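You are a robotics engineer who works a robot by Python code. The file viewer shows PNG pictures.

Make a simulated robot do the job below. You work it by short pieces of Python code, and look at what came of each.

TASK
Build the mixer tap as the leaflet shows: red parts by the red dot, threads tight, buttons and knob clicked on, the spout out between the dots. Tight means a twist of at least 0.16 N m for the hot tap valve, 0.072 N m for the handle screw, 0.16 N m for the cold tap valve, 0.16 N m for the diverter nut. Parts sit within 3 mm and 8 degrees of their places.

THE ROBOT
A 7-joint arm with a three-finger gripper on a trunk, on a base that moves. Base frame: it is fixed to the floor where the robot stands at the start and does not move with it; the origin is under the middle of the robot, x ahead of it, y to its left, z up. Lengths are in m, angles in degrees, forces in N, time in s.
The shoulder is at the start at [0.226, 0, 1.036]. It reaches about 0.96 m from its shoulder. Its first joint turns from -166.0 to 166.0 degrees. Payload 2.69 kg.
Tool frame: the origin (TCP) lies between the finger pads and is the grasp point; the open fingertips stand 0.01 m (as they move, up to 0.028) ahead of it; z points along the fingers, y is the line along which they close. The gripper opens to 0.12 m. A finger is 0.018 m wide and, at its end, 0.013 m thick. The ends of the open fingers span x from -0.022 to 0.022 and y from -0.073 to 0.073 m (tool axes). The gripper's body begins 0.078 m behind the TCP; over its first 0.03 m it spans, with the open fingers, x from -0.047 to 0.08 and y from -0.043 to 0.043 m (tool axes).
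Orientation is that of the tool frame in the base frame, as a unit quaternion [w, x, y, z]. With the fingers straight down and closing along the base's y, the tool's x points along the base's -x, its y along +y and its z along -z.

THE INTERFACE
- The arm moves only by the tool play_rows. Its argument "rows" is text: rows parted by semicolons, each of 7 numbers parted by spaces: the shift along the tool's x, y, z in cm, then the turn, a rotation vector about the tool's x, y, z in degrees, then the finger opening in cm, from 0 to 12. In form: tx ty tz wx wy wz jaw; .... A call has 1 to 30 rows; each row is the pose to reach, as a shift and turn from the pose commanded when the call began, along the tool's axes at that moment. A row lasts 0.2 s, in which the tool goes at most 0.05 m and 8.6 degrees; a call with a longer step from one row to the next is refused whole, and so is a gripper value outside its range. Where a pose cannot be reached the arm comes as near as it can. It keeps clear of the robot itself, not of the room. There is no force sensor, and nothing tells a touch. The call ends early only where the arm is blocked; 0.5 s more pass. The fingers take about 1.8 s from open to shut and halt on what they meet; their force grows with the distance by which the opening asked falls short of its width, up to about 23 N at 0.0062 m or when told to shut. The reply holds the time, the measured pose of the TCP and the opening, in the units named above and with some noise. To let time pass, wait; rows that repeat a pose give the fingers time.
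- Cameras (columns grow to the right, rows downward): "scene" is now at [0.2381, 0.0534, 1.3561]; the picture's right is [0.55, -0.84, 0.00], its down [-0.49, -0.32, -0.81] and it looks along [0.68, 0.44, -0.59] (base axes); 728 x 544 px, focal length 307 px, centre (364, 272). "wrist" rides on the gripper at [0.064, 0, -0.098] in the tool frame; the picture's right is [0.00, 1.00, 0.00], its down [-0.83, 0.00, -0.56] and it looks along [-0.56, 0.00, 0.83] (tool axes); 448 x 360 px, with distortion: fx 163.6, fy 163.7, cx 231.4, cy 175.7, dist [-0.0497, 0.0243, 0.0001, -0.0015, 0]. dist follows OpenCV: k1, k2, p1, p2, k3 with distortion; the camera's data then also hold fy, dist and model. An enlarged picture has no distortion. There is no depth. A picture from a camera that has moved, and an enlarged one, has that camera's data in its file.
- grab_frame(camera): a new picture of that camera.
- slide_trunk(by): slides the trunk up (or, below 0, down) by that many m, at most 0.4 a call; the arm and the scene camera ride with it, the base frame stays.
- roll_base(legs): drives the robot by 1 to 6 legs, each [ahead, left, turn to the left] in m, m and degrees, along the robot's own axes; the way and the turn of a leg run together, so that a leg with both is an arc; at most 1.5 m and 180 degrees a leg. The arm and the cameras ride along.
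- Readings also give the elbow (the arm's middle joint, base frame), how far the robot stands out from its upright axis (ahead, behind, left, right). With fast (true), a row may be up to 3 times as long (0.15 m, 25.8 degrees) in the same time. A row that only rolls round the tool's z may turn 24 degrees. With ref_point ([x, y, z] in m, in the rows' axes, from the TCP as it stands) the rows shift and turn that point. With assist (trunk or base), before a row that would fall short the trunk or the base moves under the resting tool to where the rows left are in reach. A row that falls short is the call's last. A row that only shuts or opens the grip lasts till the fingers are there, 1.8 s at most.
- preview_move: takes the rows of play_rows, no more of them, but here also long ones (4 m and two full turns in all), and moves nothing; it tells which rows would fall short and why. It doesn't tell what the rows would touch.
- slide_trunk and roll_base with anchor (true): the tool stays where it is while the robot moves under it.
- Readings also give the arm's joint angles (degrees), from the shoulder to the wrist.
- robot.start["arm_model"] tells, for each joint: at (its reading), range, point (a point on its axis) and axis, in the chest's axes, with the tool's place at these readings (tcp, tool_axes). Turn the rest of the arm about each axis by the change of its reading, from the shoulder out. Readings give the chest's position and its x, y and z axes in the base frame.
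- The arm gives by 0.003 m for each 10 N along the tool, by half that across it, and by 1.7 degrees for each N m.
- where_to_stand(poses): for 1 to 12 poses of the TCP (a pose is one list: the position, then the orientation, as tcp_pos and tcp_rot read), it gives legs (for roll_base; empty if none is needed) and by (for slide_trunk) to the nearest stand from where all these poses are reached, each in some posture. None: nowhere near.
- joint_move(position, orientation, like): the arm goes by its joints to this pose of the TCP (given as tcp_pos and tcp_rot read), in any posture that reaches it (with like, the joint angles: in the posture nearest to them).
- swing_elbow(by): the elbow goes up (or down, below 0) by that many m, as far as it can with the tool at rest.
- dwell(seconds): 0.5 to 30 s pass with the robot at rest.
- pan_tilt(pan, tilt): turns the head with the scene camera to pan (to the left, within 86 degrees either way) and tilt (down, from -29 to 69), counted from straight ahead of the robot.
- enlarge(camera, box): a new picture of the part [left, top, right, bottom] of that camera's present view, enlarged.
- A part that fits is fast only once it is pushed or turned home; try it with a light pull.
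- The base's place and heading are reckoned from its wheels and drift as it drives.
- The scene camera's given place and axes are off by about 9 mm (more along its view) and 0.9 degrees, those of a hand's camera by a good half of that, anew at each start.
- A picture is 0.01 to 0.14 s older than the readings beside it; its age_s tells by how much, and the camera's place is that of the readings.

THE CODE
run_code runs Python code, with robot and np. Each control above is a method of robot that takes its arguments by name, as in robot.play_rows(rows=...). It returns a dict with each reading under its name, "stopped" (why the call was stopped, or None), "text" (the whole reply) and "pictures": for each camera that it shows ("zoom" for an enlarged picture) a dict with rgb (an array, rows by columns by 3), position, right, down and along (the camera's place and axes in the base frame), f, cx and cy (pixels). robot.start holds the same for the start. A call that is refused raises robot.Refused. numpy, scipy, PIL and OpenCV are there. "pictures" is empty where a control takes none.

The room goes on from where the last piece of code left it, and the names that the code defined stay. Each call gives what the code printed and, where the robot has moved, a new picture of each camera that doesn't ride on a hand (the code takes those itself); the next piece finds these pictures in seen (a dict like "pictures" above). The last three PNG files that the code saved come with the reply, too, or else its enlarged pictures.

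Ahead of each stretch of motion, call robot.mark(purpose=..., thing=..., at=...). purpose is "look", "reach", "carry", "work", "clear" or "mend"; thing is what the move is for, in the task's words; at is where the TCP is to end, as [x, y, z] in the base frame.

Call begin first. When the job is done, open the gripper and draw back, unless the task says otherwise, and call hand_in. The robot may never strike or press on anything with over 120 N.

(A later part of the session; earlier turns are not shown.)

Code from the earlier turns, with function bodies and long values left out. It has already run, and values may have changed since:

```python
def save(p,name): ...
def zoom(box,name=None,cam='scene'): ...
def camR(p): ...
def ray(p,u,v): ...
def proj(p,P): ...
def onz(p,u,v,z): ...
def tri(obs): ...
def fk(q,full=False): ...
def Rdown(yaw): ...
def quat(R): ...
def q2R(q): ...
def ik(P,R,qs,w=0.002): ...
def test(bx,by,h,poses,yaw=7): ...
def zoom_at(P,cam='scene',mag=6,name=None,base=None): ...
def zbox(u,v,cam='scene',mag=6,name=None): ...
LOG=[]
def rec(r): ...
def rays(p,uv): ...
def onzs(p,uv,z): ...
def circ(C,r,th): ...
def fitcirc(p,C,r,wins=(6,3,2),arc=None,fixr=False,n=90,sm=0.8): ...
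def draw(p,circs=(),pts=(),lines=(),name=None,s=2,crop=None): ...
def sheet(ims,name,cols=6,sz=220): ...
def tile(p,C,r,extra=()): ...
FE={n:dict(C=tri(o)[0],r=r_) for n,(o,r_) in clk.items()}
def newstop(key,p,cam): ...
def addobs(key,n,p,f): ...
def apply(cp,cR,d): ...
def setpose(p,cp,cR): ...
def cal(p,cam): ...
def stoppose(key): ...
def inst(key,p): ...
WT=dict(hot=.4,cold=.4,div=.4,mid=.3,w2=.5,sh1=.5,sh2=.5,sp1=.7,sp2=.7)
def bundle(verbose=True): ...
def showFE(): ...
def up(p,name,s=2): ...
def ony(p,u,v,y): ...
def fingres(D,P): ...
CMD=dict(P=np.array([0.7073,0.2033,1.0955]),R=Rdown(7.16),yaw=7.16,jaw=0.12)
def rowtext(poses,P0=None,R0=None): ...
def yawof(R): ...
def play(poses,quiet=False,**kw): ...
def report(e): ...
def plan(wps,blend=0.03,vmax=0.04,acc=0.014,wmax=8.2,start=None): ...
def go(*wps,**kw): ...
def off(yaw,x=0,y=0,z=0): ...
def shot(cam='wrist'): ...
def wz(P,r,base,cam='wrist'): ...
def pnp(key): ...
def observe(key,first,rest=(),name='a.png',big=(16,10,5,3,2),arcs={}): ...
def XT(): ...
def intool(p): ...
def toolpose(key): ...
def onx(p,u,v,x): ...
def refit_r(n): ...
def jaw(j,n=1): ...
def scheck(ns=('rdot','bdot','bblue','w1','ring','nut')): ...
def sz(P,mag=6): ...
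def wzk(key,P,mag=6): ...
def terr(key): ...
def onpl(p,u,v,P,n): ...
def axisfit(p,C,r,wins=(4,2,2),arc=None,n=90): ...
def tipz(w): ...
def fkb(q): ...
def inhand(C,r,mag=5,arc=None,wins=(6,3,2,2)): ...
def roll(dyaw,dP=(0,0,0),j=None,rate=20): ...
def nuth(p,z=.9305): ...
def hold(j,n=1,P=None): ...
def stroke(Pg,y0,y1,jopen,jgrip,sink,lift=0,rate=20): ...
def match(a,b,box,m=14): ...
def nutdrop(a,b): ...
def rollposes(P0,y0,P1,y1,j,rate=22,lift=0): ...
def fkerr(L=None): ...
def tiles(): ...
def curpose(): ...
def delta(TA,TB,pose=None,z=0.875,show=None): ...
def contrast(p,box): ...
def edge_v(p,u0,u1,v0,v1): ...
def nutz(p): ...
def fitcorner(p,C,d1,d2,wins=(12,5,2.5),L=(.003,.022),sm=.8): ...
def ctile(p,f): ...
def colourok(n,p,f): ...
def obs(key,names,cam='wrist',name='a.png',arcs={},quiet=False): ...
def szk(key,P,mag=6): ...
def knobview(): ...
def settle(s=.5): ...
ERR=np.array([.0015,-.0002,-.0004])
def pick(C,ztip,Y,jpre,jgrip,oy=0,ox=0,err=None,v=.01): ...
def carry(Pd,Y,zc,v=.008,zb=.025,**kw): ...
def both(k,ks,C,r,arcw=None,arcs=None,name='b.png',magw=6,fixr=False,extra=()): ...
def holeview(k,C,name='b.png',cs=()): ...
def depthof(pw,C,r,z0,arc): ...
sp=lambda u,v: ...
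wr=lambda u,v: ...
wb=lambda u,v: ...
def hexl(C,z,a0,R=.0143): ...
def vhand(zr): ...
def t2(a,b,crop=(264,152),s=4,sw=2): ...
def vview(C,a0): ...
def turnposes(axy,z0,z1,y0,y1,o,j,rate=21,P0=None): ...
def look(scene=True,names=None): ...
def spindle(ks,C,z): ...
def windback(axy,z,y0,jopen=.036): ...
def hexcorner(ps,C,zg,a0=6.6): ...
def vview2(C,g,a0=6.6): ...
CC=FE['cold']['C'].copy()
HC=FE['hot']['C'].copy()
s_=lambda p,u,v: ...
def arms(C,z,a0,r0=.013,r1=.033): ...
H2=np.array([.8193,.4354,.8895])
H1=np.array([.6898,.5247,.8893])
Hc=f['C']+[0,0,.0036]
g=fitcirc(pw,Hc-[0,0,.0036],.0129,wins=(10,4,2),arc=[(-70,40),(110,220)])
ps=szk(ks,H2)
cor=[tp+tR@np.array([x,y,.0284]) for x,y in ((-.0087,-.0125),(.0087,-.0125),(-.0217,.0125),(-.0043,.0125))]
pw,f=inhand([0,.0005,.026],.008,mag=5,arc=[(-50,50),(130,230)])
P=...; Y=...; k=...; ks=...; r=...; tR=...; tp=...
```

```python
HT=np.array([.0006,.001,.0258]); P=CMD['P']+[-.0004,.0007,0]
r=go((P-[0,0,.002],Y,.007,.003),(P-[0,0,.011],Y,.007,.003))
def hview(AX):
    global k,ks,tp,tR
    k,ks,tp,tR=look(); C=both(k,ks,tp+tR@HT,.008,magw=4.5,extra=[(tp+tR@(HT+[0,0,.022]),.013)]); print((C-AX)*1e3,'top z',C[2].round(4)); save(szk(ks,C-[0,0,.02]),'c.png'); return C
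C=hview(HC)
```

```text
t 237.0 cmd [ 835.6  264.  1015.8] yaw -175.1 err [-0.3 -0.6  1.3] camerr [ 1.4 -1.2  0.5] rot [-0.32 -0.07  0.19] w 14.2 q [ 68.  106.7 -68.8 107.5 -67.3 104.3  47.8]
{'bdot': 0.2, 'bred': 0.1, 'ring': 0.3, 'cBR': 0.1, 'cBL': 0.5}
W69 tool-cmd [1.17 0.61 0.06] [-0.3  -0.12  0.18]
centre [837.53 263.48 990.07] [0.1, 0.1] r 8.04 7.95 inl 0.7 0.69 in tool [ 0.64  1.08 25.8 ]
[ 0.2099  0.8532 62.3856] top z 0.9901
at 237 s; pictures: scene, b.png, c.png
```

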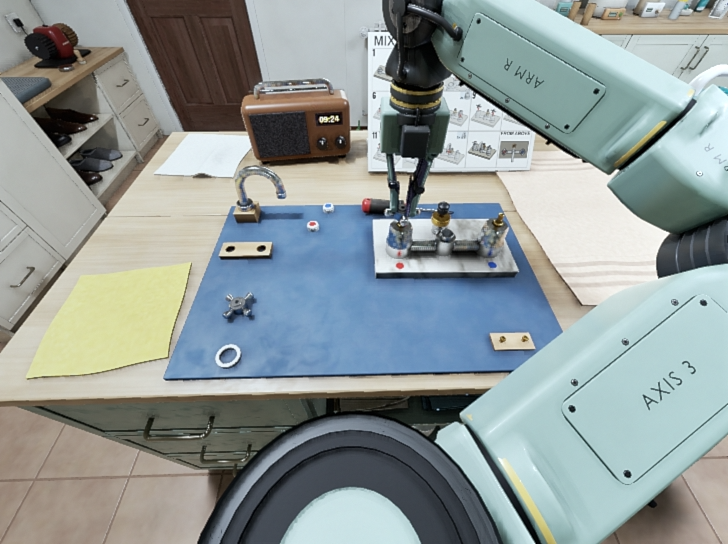

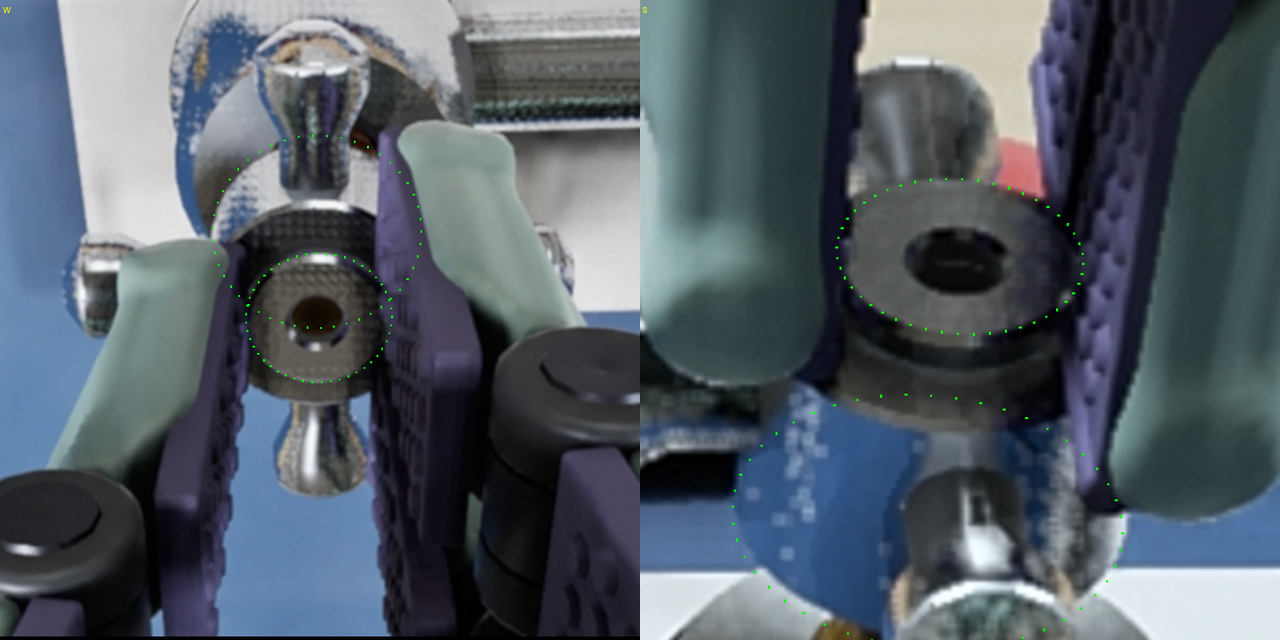

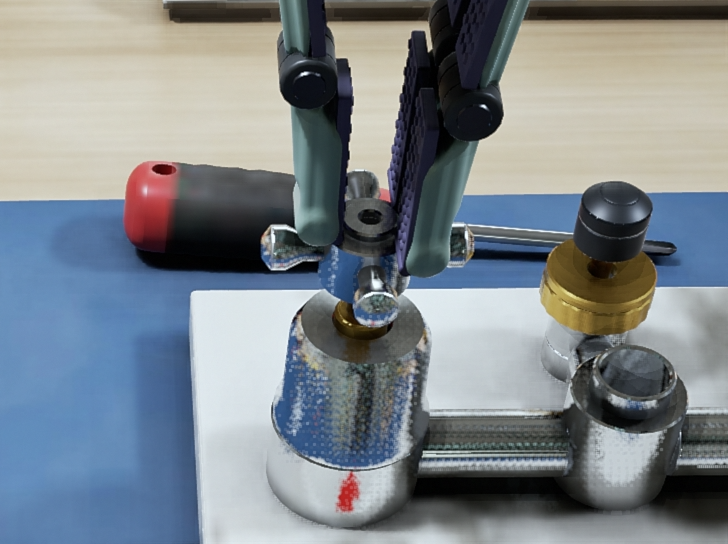

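```python
Y=-175.1
Pd=CMD['P']+[0,-.0005,-.012]
robot.mark(purpose='work',thing='hot handle',at=Pd.round(4).tolist())
go((Pd,Y,.007,.004))
print(fkerr())
C=hview(HC)
```

```text
t 238.3 cmd [ 835.6  263.5 1003.8] yaw -175.1 err [ 0.7 -0.4 -0.3] camerr [ 1.7 -0.2  0.1] rot [-0.2  -0.07  0.2 ] w 14.2 q [ 68.2 105.7 -69.9 108.4 -68.4 103.3  47.8]
(array([1.1, 0.6, 0.4]), array([-0.18, -0.08, -0.03]))
{'bdot': 0.1, 'bred': 0.2, 'ring': 0.4, 'cBL': 0.4}
W70 tool-cmd [ 2.11  0.44 -0.48] [-0.22 -0.12  0.18]
centre [838.56 262.86 977.71] [0.1, 0.1] r 8.03 7.97 inl 0.7 0.71 in tool [ 0.74  1.08 25.61]
[ 1.2485  0.2279 50.0313] top z 0.9777
at 238 s; pictures: scene, b.png, c.png
```

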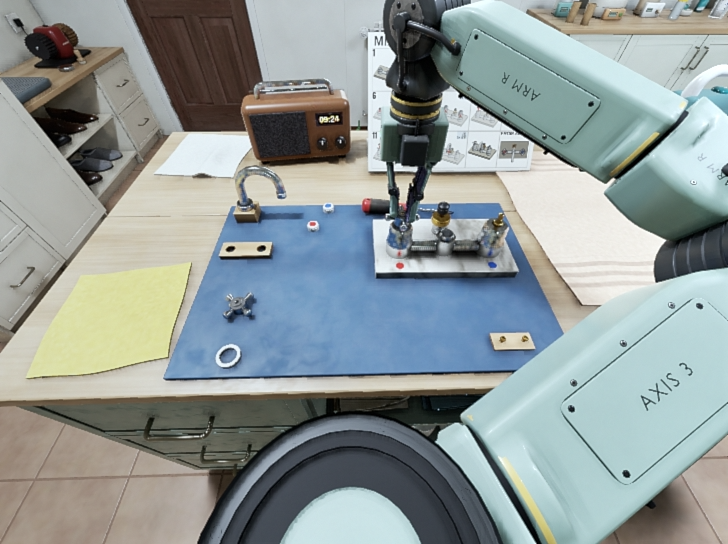

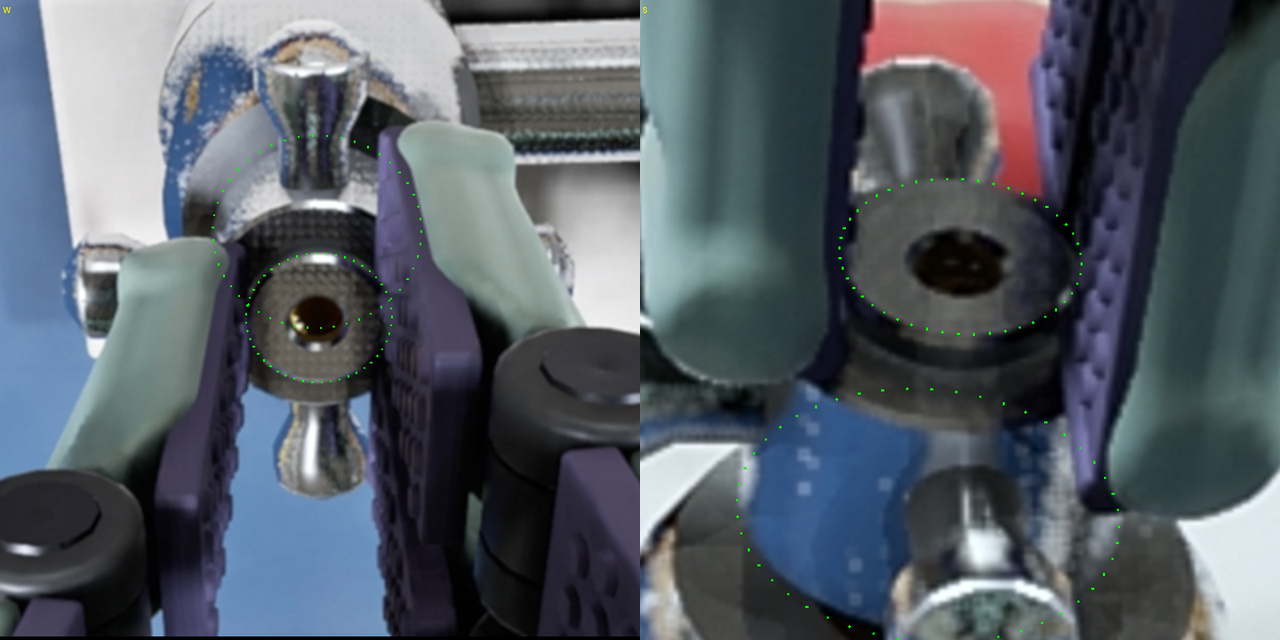

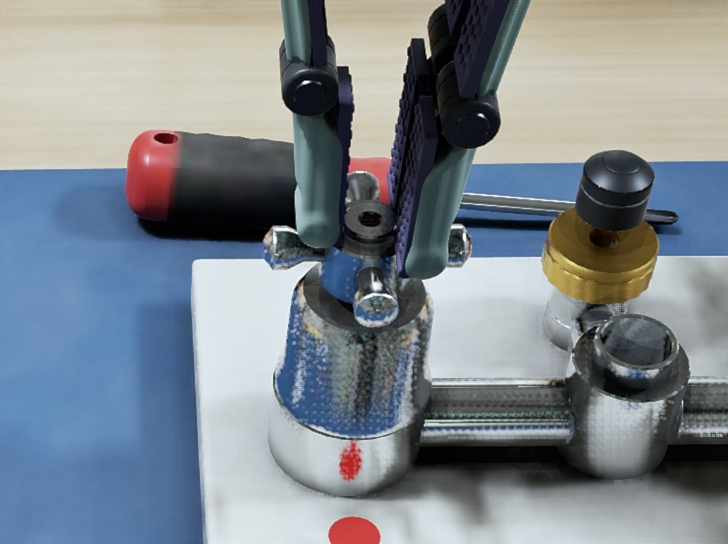

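```python
Pd=CMD['P']+[-.0004,0,-.003]
robot.mark(purpose='work',thing='hot handle',at=Pd.round(4).tolist())
play([(CMD['P']+(Pd-CMD['P'])*t,CMD['R'],.007) for t in (.5,.9,1)])
print(fkerr())
C=hview(HC)
```

```text
t 239.0 cmd [ 835.2  263.5 1000.8] yaw -175.1 err [-0.1 -0.   3.3] camerr [2.7 0.5 2. ] rot [-0.19 -0.35  0.27] w 14.2 q [ 68.4 105.7 -69.8 108.8 -68.5 103.1  48. ]
(array([0.6, 0.8, 3.1]), array([-0.2 , -0.35, -0.06]))
{'bdot': 0.1, 'bred': 0.2, 'ring': 0.3, 'cBL': 0.1}
W71 tool-cmd [1.81 0.52 2.46] [-0.19 -0.33  0.16]
centre [837.89 262.77 977.53] [0.3, 0.3] r 8.0 7.99 inl 0.66 0.72 in tool [ 0.64  1.26 25.74]
[ 0.5703  0.1409 49.8428] top z 0.9775
at 239 s; pictures: scene, b.png, c.png
```

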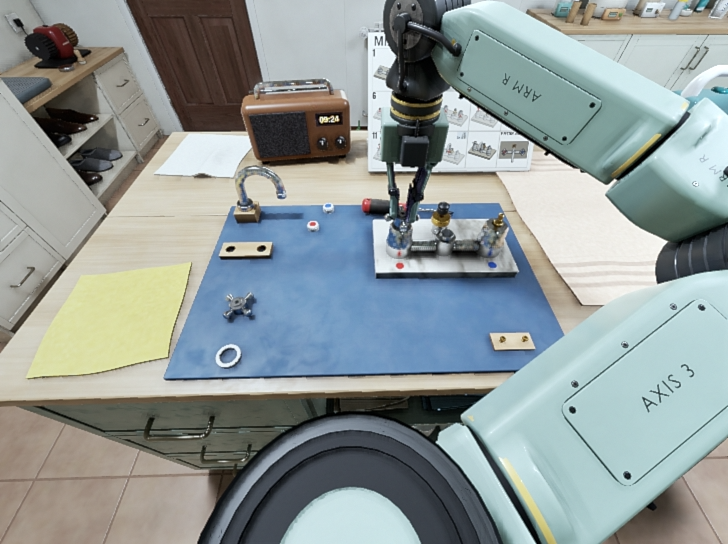

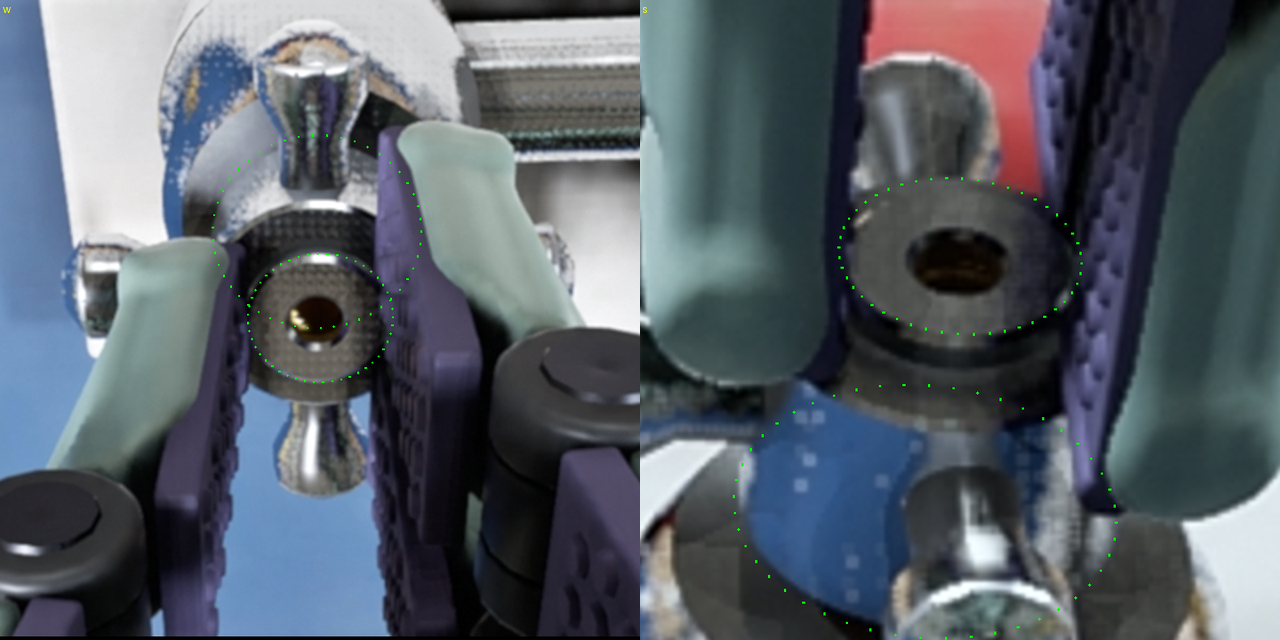

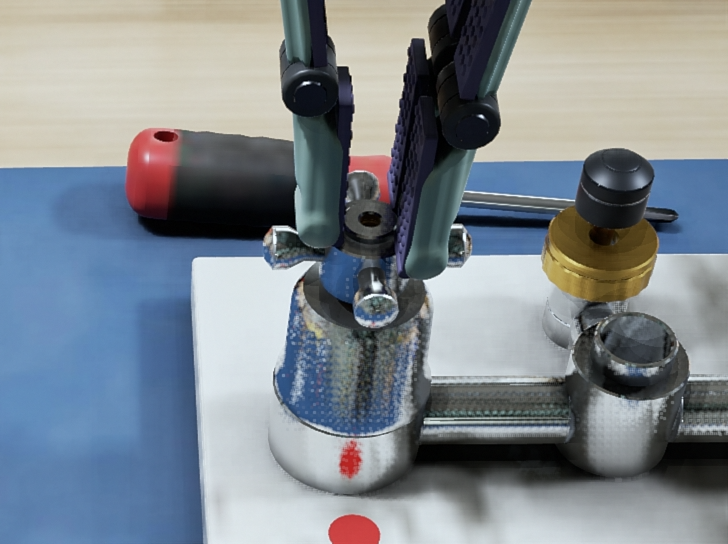

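```python
P=CMD['P'].copy()
robot.mark(purpose='clear',thing='hot handle',at=(P+[0,0,.03]).round(4).tolist())
P1=P+[0,0,.0028]
play([(P1,CMD['R'],.007),(P1,CMD['R'],.024)],quiet=True)
Y=-214
print(H1)
Ph=np.r_[H1[:2],.886+.0297+.008]-off(Y,0,.0005)-ERR
robot.mark(purpose='reach',thing='cold handle',at=Ph.round(4).tolist())
go((P1+[0,0,.035],-175.1,.024,.03),(np.r_[Ph[:2],1.0],Y,.024),(Ph,Y,.024,.02),blend=.028)
print(fkerr())
k,ks,tp,tR=look()
C=both(k,ks,H1,.008,magw=4.5)
save(szk(ks,np.r_[HC[:2],.96]),'c.png')
```

```text
[0.6898 0.5247 0.8893]
t 242.8 cmd [688.6 525.3 924.1] yaw -214.0 err [ 2.3 -1.2  0.5] camerr [ 2.5 -0.1  0.3] rot [ 0.16 -0.16  0.21] w 23.9 q [ 35.6 109.6 -78.3 126.6 -67.7  87.3 133.7]
(array([ 1.2, -1.9,  0.2]), array([ 0.07, -0.25, -0.03]))
no landmarks
W72 tool-cmd [ 2.51 -0.14  0.25] [ 0.16 -0.16  0.21]
centre [689.55 526.01 888.83] [0.1, 0.1] r 7.81 8.34 inl 0.78 0.89 in tool [-1.76  0.3  35.52]
at 243 s; pictures: scene, b.png, c.png
```

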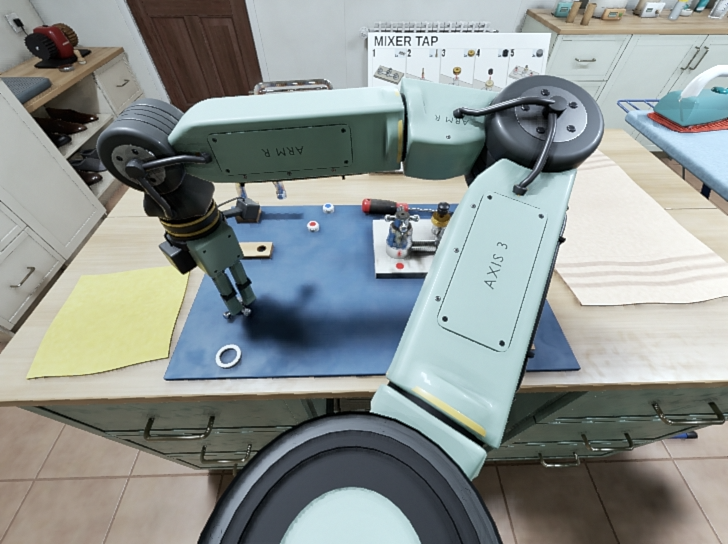

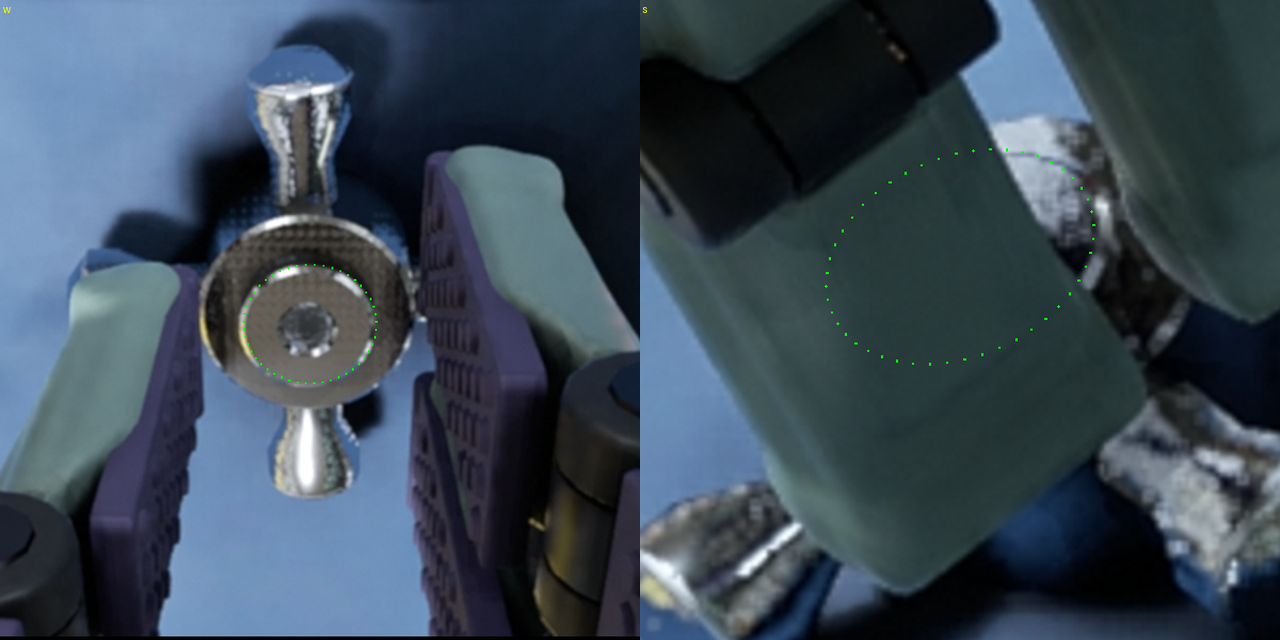

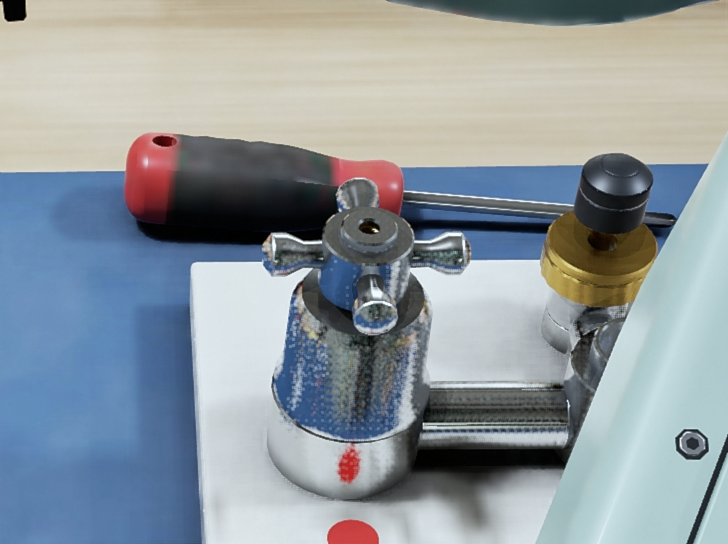

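```python
Pg=CMD['P']+off(Y,-.001,-.0002)+[0,0,-.0083]
robot.mark(purpose='reach',thing='cold handle',at=Pg.round(4).tolist())
play(plan([(Pg,Y,.024,.005)])+[(Pg,Rdown(Y),.007)]*2)
print(fkerr())
pw,f=inhand([0,.001,.026],.008,mag=4.5)
Ct=f['C']
draw(pw,[(Ct,f['r'])],lines=[[Ct+[0,0,.0095]+[s*.013,0,0],Ct+[0,0,.0095]+[s*.033,0,0]] for s in (1,-1)],name='a.png',s=2)
```

```text
t 244.6 cmd [687.9 526.  915.8] yaw -214.0 err [ 0.3 -1.6  2.3] camerr [ 2.6 -1.4  1.3] rot [0.18 0.27 0.24] w 5.7 q [ 35.3 109.1 -79.3 126.7 -68.2  86.7 133.8]
(array([ 1.3, -1.4,  1.5]), array([ 0.12,  0.24, -0.05]))
in hand [ 0.63  0.63 26.  ] r 7.37 0.73
at 245 s; pictures: scene, a.png
```

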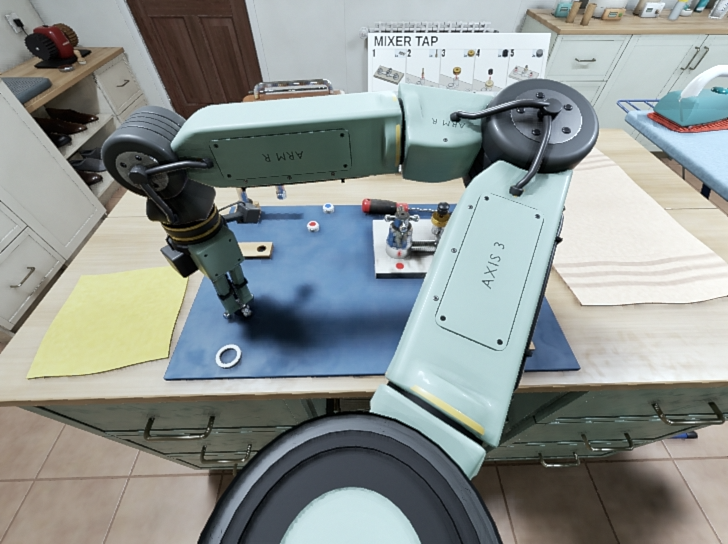

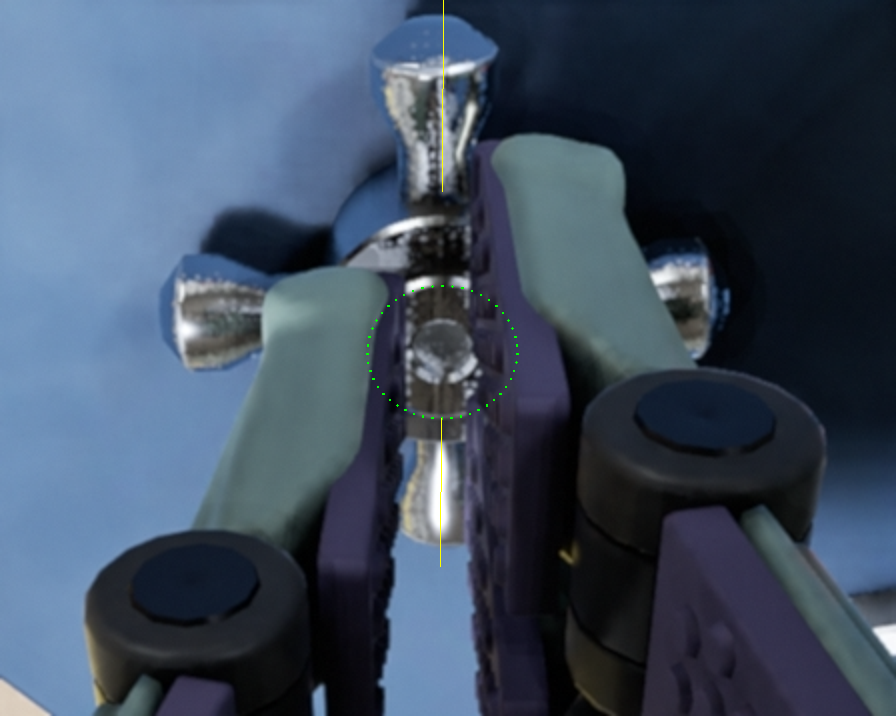

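```python
for L in LOG[-14:]:
    print(L['t'],(L['CP']*1e3).round(1),'w',L['w'],'fk',fkerr(L),'p',((L['p']-L['CP'])*1e3).round(1))
k,ks,tp,tR=look()
save(szk(ks,H1),'b.png')
pw,f=inhand([0,.0005,.028],.0034,mag=6)
draw(pw,[(f['C'],f['r']),(f['C'],.008),(f['C']+[0,0,.0035],.013)],name='a.png',s=2)
```

```text
220.2 [763.5 551.6 914.7] w 0.0421 fk (array([ 0.2, -0.4,  0.3]), array([-0.04,  0.09,  0.05])) p [-0.3 -1.7  0.3]
224.4 [835.7 263.  978.9] w 0.0421 fk (array([-0.5, -0.2, -0.8]), array([-0.11,  0.13, -0.04])) p [-0.4  1.  -0.4]
225.8 [836.2 262.6 958.9] w 0.0421 fk (array([ 0.9, -0.1,  1.9]), array([-0.08,  0.04, -0.01])) p [ 0.2 -0.6  1.1]
226.6 [836.2 262.6 958.9] w 0.0559 fk (array([ 0.2, -0.4, -0.5]), array([-0.04,  0.18, -0.09])) p [-1. -0. -1.]
229.8 [818.  435.8 928.1] w 0.0268 fk (array([-1.4, -1.8, -1. ]), array([ 0.14, -0.09, -0.03])) p [-1.8 -1.4 -2.1]
231.0 [819.2 436.9 916. ] w 0.0251 fk (array([-1.3, -1.3, -0.4]), array([ 0.1 , -0.13, -0.03])) p [-1.3 -2.9  0.1]
232.0 [819.2 436.9 916. ] w 0.0142 fk (array([-1.6, -1.6,  0.1]), array([ 0.15, -0.18, -0.01])) p [-1.4 -3.1  0.4]
235.7 [ 836.   263.3 1026.8] w 0.0142 fk (array([-0.1, -0.7, -0.1]), array([-0.17, -0.08, -0.15])) p [-0.3  0.2  0. ]
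237.0 [ 835.6  264.  1015.8] w 0.0142 fk (array([-0.3,  0.7,  1.1]), array([-0.29, -0.09, -0.07])) p [-0.3 -0.6  1.3]
238.3 [ 835.6  263.5 1003.8] w 0.0142 fk (array([1.1, 0.6, 0.4]), array([-0.18, -0.08, -0.03])) p [ 0.7 -0.4 -0.3]
239.0 [ 835.2  263.5 1000.8] w 0.0142 fk (array([0.6, 0.8, 3.1]), array([-0.2 , -0.35, -0.06])) p [-0.1 -0.   3.3]
239.7 [ 835.2  263.5 1003.6] w 0.0239 fk (array([-0.1,  0.4,  0.8]), array([-0.21,  0.17, -0.07])) p [ 0.7 -0.   0.5]
242.8 [688.6 525.3 924.1] w 0.0239 fk (array([ 1.2, -1.9,  0.2]), array([ 0.07, -0.25, -0.03])) p [ 2.3 -1.2  0.5]
244.6 [687.9 526.  915.8] w 0.0057 fk (array([ 1.3, -1.4,  1.5]), array([ 0.12,  0.24, -0.05])) p [ 0.3 -1.6  2.3]
no landmarks
W73 tool-cmd [ 2.56 -1.37  1.27] [0.18 0.27 0.24]
in hand [-0.18  0.57 28.  ] r 3.63 0.78
at 245 s; pictures: b.png, a.png
```

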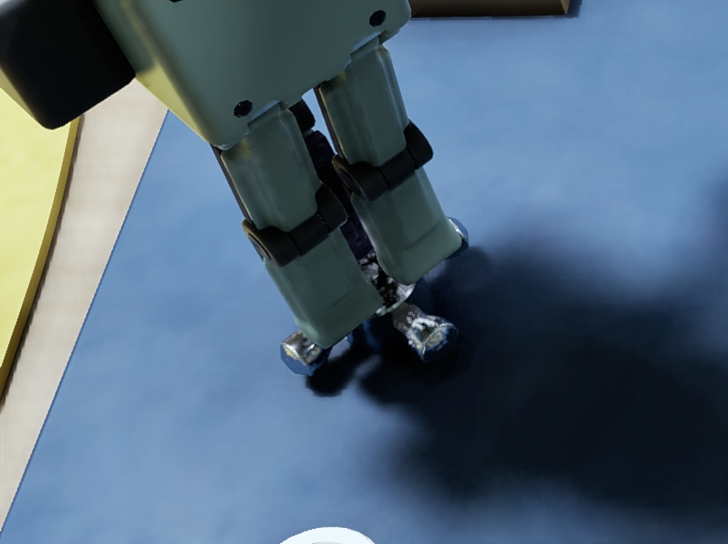

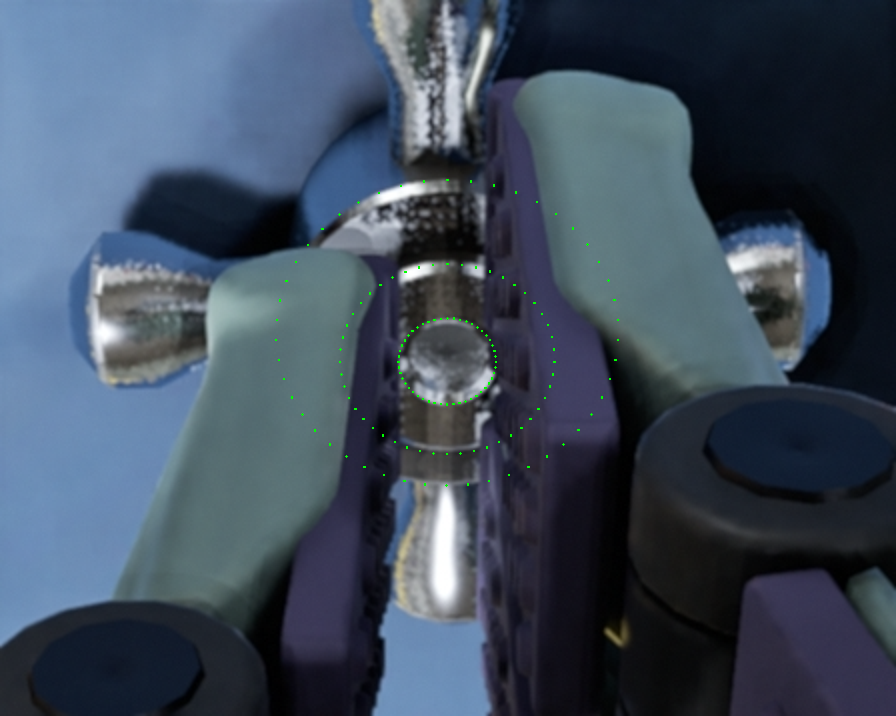

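```python
P=CMD['P'].copy(); Pg=P+[0,0,-.0016]+off(Y,-.0003,0)
robot.mark(purpose='mend',thing='cold handle',at=Pg.round(4).tolist())
R=CMD['R']
play([(P+[0,0,.0015],R,.007),(P+[0,0,.0015],R,.022),(Pg+[0,0,.001],R,.022),(Pg,R,.022),(Pg,R,.022)])
print(fkerr())
pw,f=inhand([0,.0005,.0258],.008,mag=6)
draw(pw,[(f['C'],f['r']),(f['C']+[0,0,.0035],.013)],name='a.png',s=2)
```

```text
t 246.1 cmd [687.6 526.2 914.2] yaw -214.0 err [ 1.3 -0.8  1.9] camerr [2.1 0.3 1.4] rot [0.18 0.23 0.26] w 21.8 q [ 35.  109.1 -79.6 126.7 -68.4  86.5 134. ]
(array([ 1.2, -0.1,  1.4]), array([ 0.1 ,  0.21, -0.03]))
in hand [ 0.83  1.51 25.8 ] r 7.91 0.57
at 246 s; pictures: scene, a.png
```

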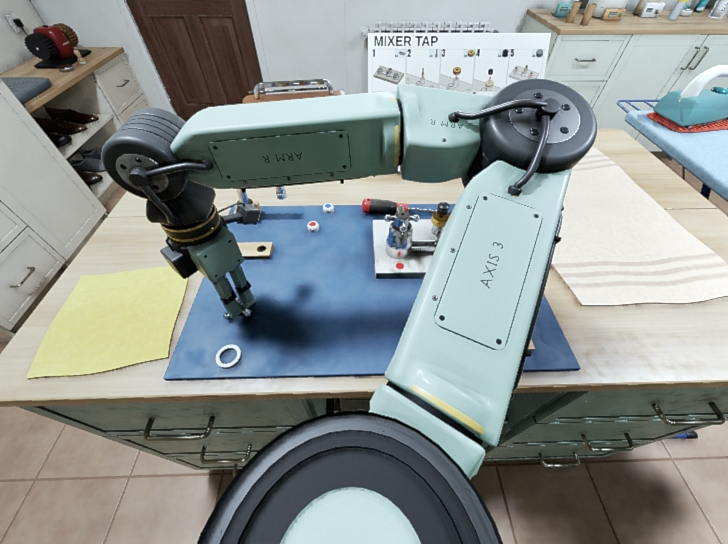

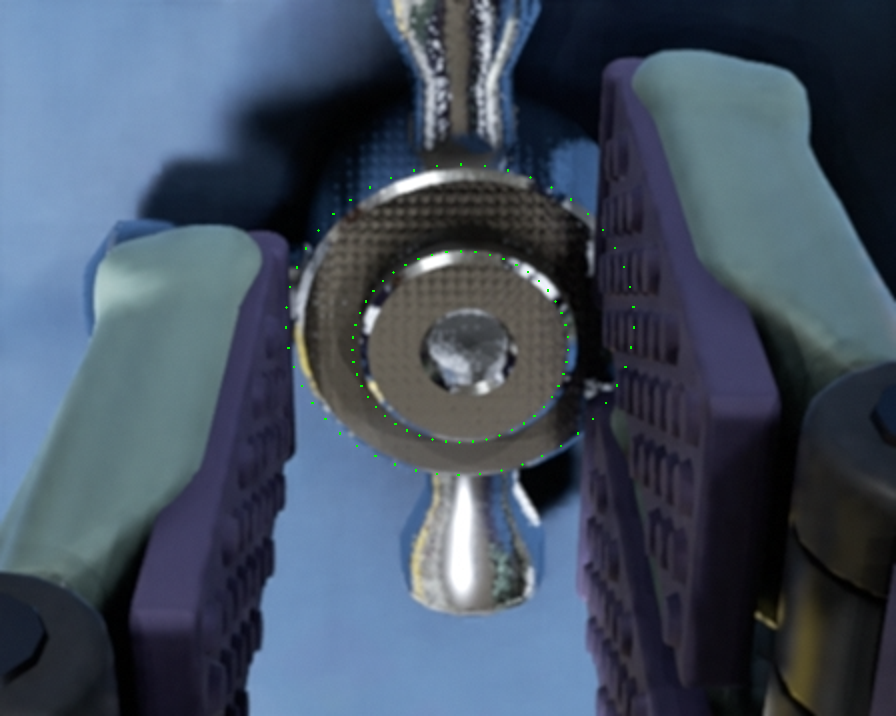

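```python
robot.mark(purpose='reach',thing='cold handle',at=Pg.round(4).tolist())
play(hold(.0105,2))
print(fkerr())
pw,f=inhand([0,.001,.0258],.008,mag=4.5)
Ct=f['C']
draw(pw,[(Ct,f['r'])],lines=[[Ct+[0,0,.0095]+[s*.013,0,0],Ct+[0,0,.0095]+[s*.033,0,0]] for s in (1,-1)],name='a.png',s=2)
```

```text
t 247.3 cmd [687.6 526.2 914.2] yaw -214.0 err [ 1.  -0.4  1.4] camerr [1.7 0.7 0.9] rot [0.14 0.16 0.24] w 14.4 q [ 35.  109.2 -79.6 126.8 -68.4  86.4 134.1]
(array([ 0.7, -0. ,  1.4]), array([ 0.11,  0.14, -0.04]))
in hand [ 0.48  0.82 25.8 ] r 8.03 0.84
at 247 s; pictures: scene, a.png
```

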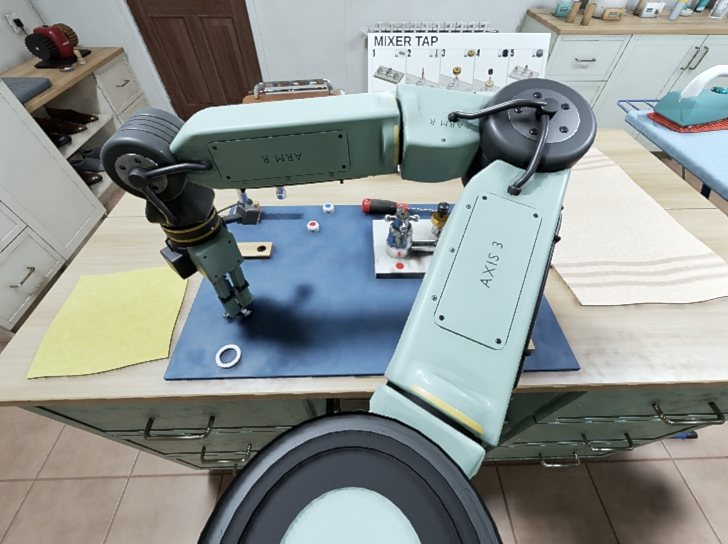

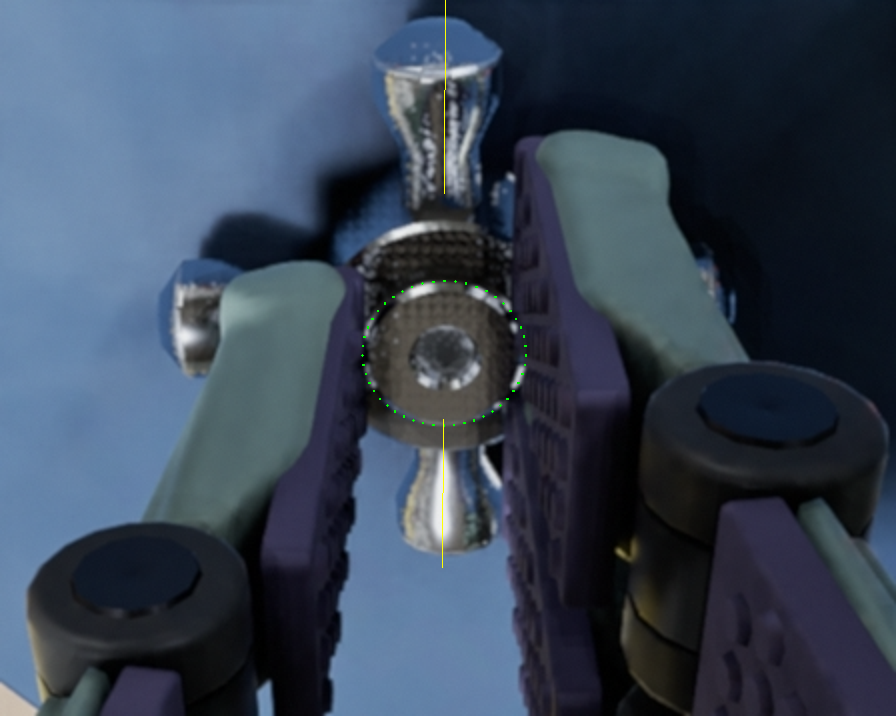

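```python
Y2=-175.0
HT=np.array([.0005,.0008,.0258])
Pd=np.r_[CC[:2],1.0265]-off(Y2,*HT[:2])-ERR*[.7,1,0]
robot.mark(purpose='carry',thing='cold handle',at=(Pd-[0,0,.023]).round(4).tolist())
P=CMD['P'].copy(); j=.0105
go((P+[0,0,.012],Y,j,.008),(np.r_[P[:2]+[.01,-.025],1.02],Y+3,j,.03),(np.r_[.775,.30,1.045],-192,j),(np.r_[Pd[:2],1.045],Y2,j),(Pd,Y2,j,.008),blend=.035)
print(fkerr())
C=hview(CC)
```

```text
t 251.3 cmd [ 855.3   94.7 1026.5] yaw -175.0 err [ 0.3 -0.6 -2.1] camerr [ 0.6 -0.8 -3.2] rot [-0.1  -0.3   0.13] w 14.4 q [ 81.2 106.5 -71.7  94.9 -71.3 105.8  21.2]
(array([-1.2, -0.1, -3.4]), array([ 0.06, -0.2 , -0.02]))
{'rdot': 0.1, 'ring': 0.3, 'cBR': 0.3, 'cBL': 0.3}
W74 tool-cmd [-0.21 -0.39 -2.26] [ 0.02 -0.25  0.16]
centre [855.74  93.53 998.23] [0.0, 0.0] r 7.97 7.59 inl 0.76 0.86 in tool [ 0.5   0.81 26.02]
[-1.145  -0.1922 70.5041] top z 0.9982
at 251 s; pictures: scene, b.png, c.png
```

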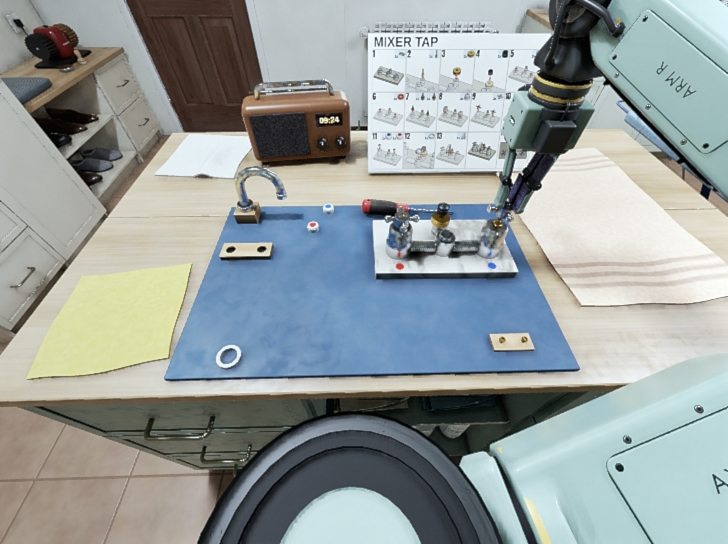

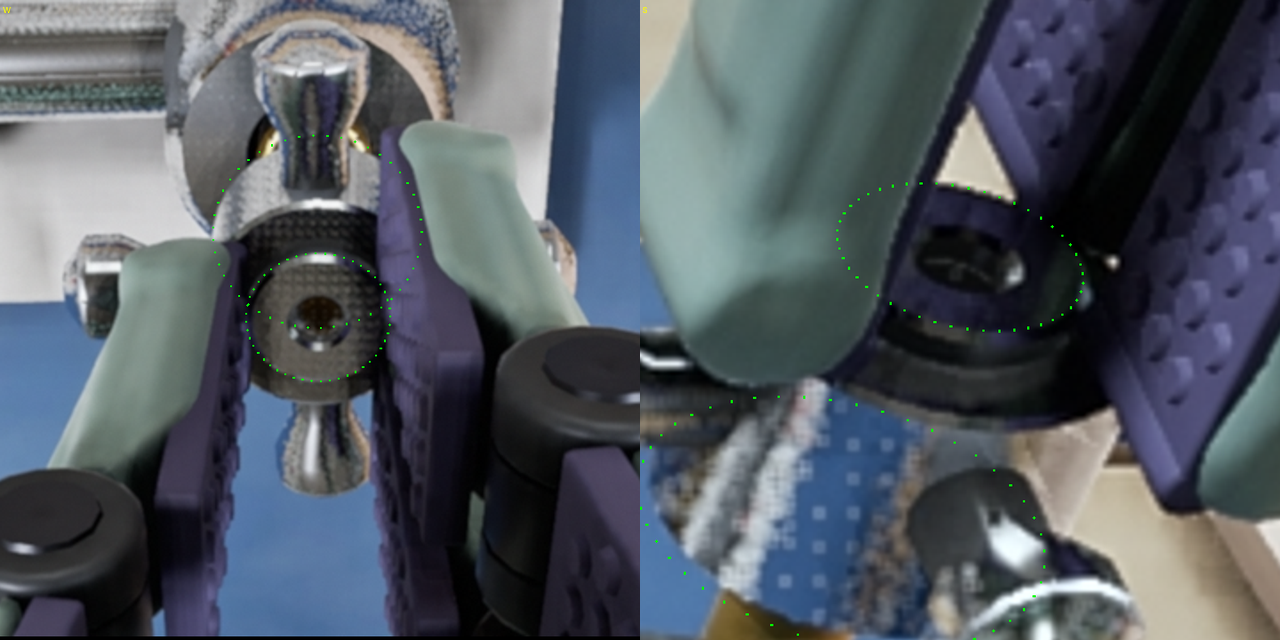

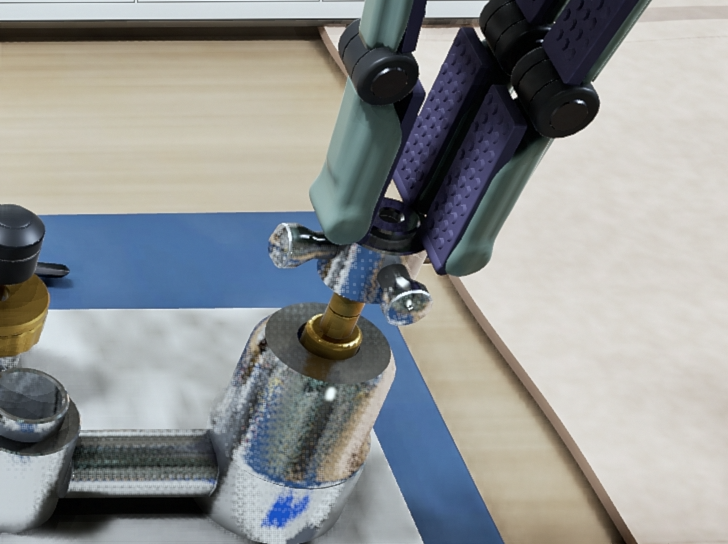

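```python
zoom([366,88,366+90,88+67],'a.png'); zoom([440,88,440+90,88+67],'d.png'); z=zoom([366,120,366+121,120+91/1.5],'e.png') if False else zoom([366,110,366+121,110+90],'e.png')
```

```text
at 251 s; pictures: a.png, d.png, e.png
```

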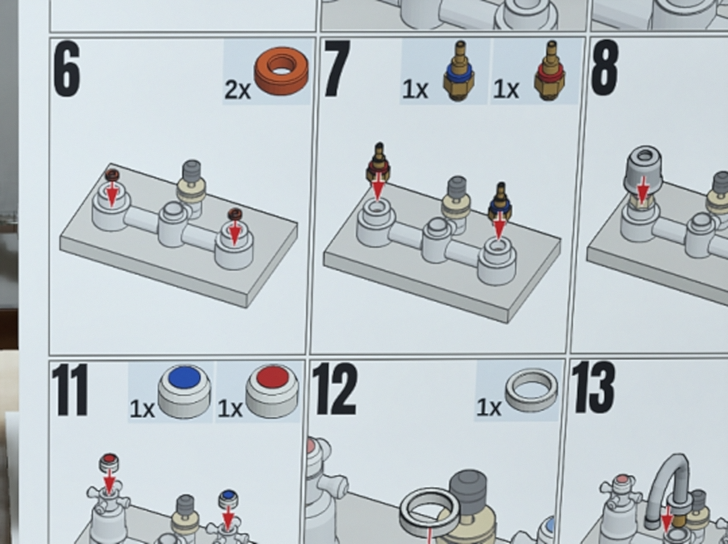

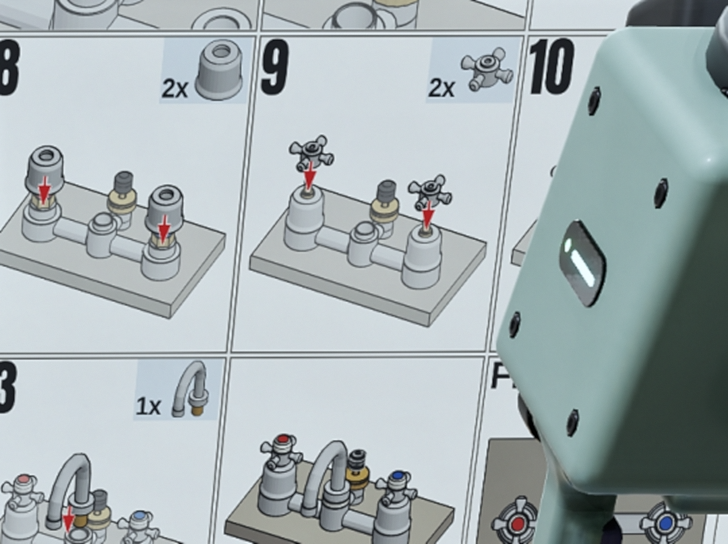

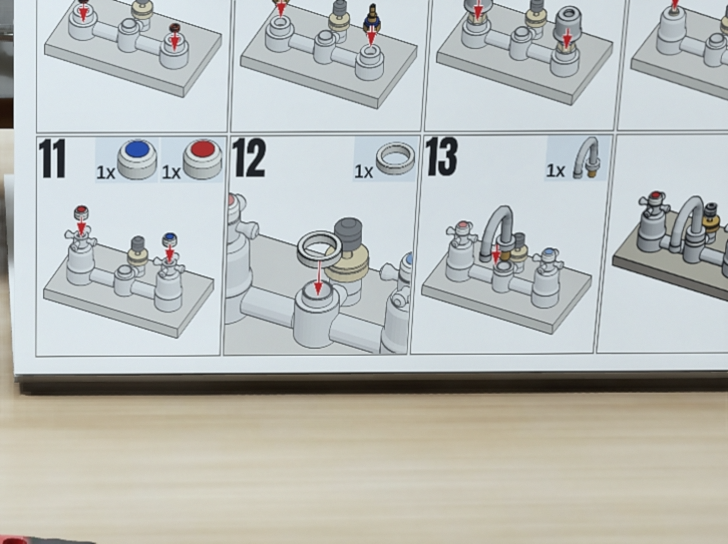

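```python
Y=Y2
Pd=CMD['P']+[0,0,-.010]
robot.mark(purpose='carry',thing='cold handle',at=(Pd-[0,0,.013]).round(4).tolist())
go((Pd,Y,j,.004))
print(fkerr())
C=hview(CC)
```

```text
t 252.3 cmd [ 855.3   94.7 1016.5] yaw -175.0 err [-1.3  1.   3.7] camerr [-0.3  0.5  3.7] rot [ 0.01 -0.27  0.26] w 14.4 q [ 81.1 106.2 -72.   95.2 -71.7 105.5  21.4]
(array([-0.1,  0.5,  2.5]), array([-0.05, -0.23, -0.04]))
{'rdot': 0.1, 'ring': 0.3, 'cBR': 0.4, 'cBL': 0.3}
W75 tool-cmd [-0.03  0.46  4.12] [-0.02 -0.33  0.17]
centre [856.07  94.47 994.78] [0.1, 0.1] r 7.95 7.65 inl 0.78 0.86 in tool [ 0.63  0.72 25.84]
[-0.8163  0.746  67.0593] top z 0.9948
at 252 s; pictures: scene, b.png, c.png
```

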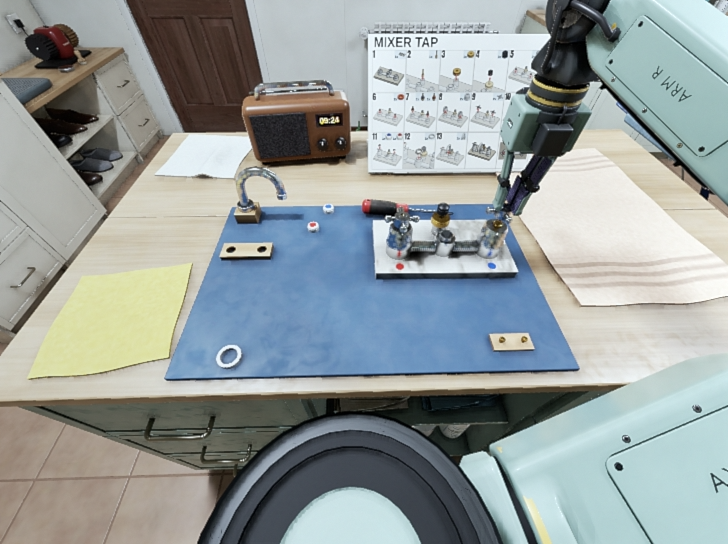

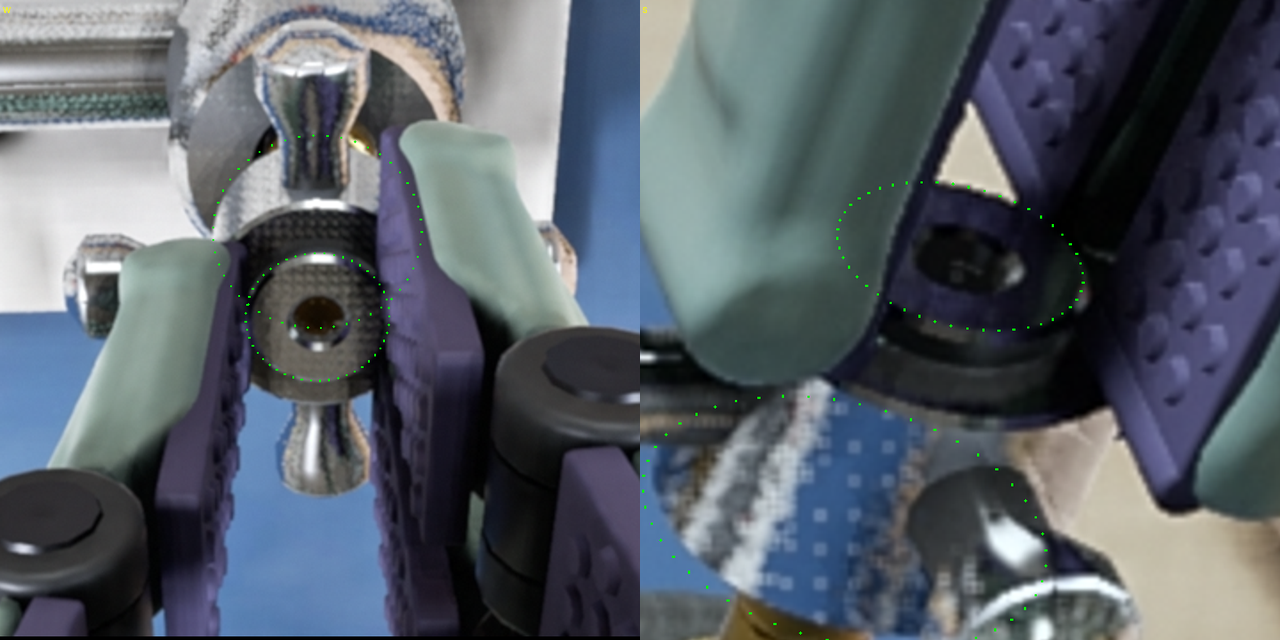

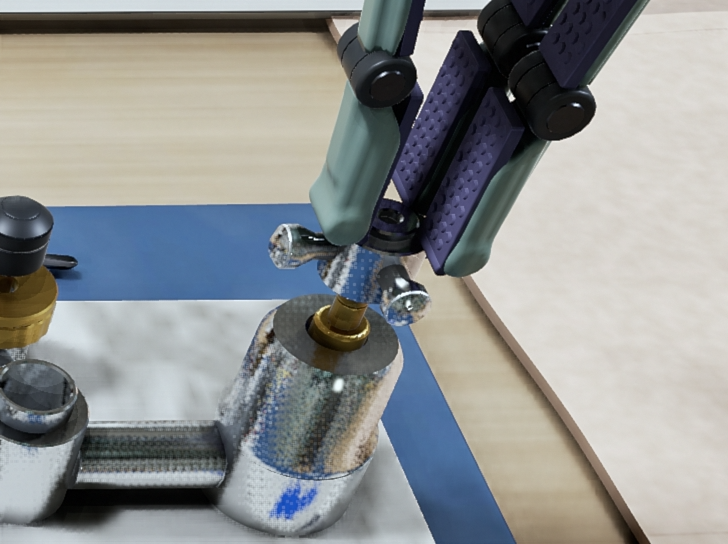

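```python
P=CMD['P'].copy(); d=np.array([.0014,-.0007,0])
robot.mark(purpose='carry',thing='cold handle',at=(P+d-[0,0,.013]).round(4).tolist())
R=CMD['R']
play([(P+d*.5+[0,0,.003],R,j),(P+d+[0,0,.0035],R,j),(P+d+[0,0,.002],R,j),(P+d+[0,0,0],R,j),(P+d+[0,0,-.001],R,j)])
print(fkerr())
C=hview(CC)
```

```text
t 253.6 cmd [ 856.7   94.  1015.5] yaw -175.0 err [0.  0.2 0.4] camerr [-0.  -0.1 -2.2] rot [ 0.14 -0.24  0.17] w 14.4 q [ 81.2 105.7 -72.5  95.4 -72.  105.1  21.3]
(array([-1. , -0.1, -2.7]), array([ 0.14, -0.08, -0.07]))
{'rdot': 0.2, 'ring': 0.4, 'cBR': 0.5, 'cBL': 0.2}
W76 tool-cmd [ 0.08 -0.3  -1.14] [ 0.13 -0.25  0.14]
centre [857.57  93.08 988.6 ] [0.1, 0.1] r 7.95 7.63 inl 0.74 0.88 in tool [ 0.65  0.71 25.76]
[ 0.6844 -0.6388 60.8751] top z 0.9886
at 254 s; pictures: scene, b.png, c.png
```

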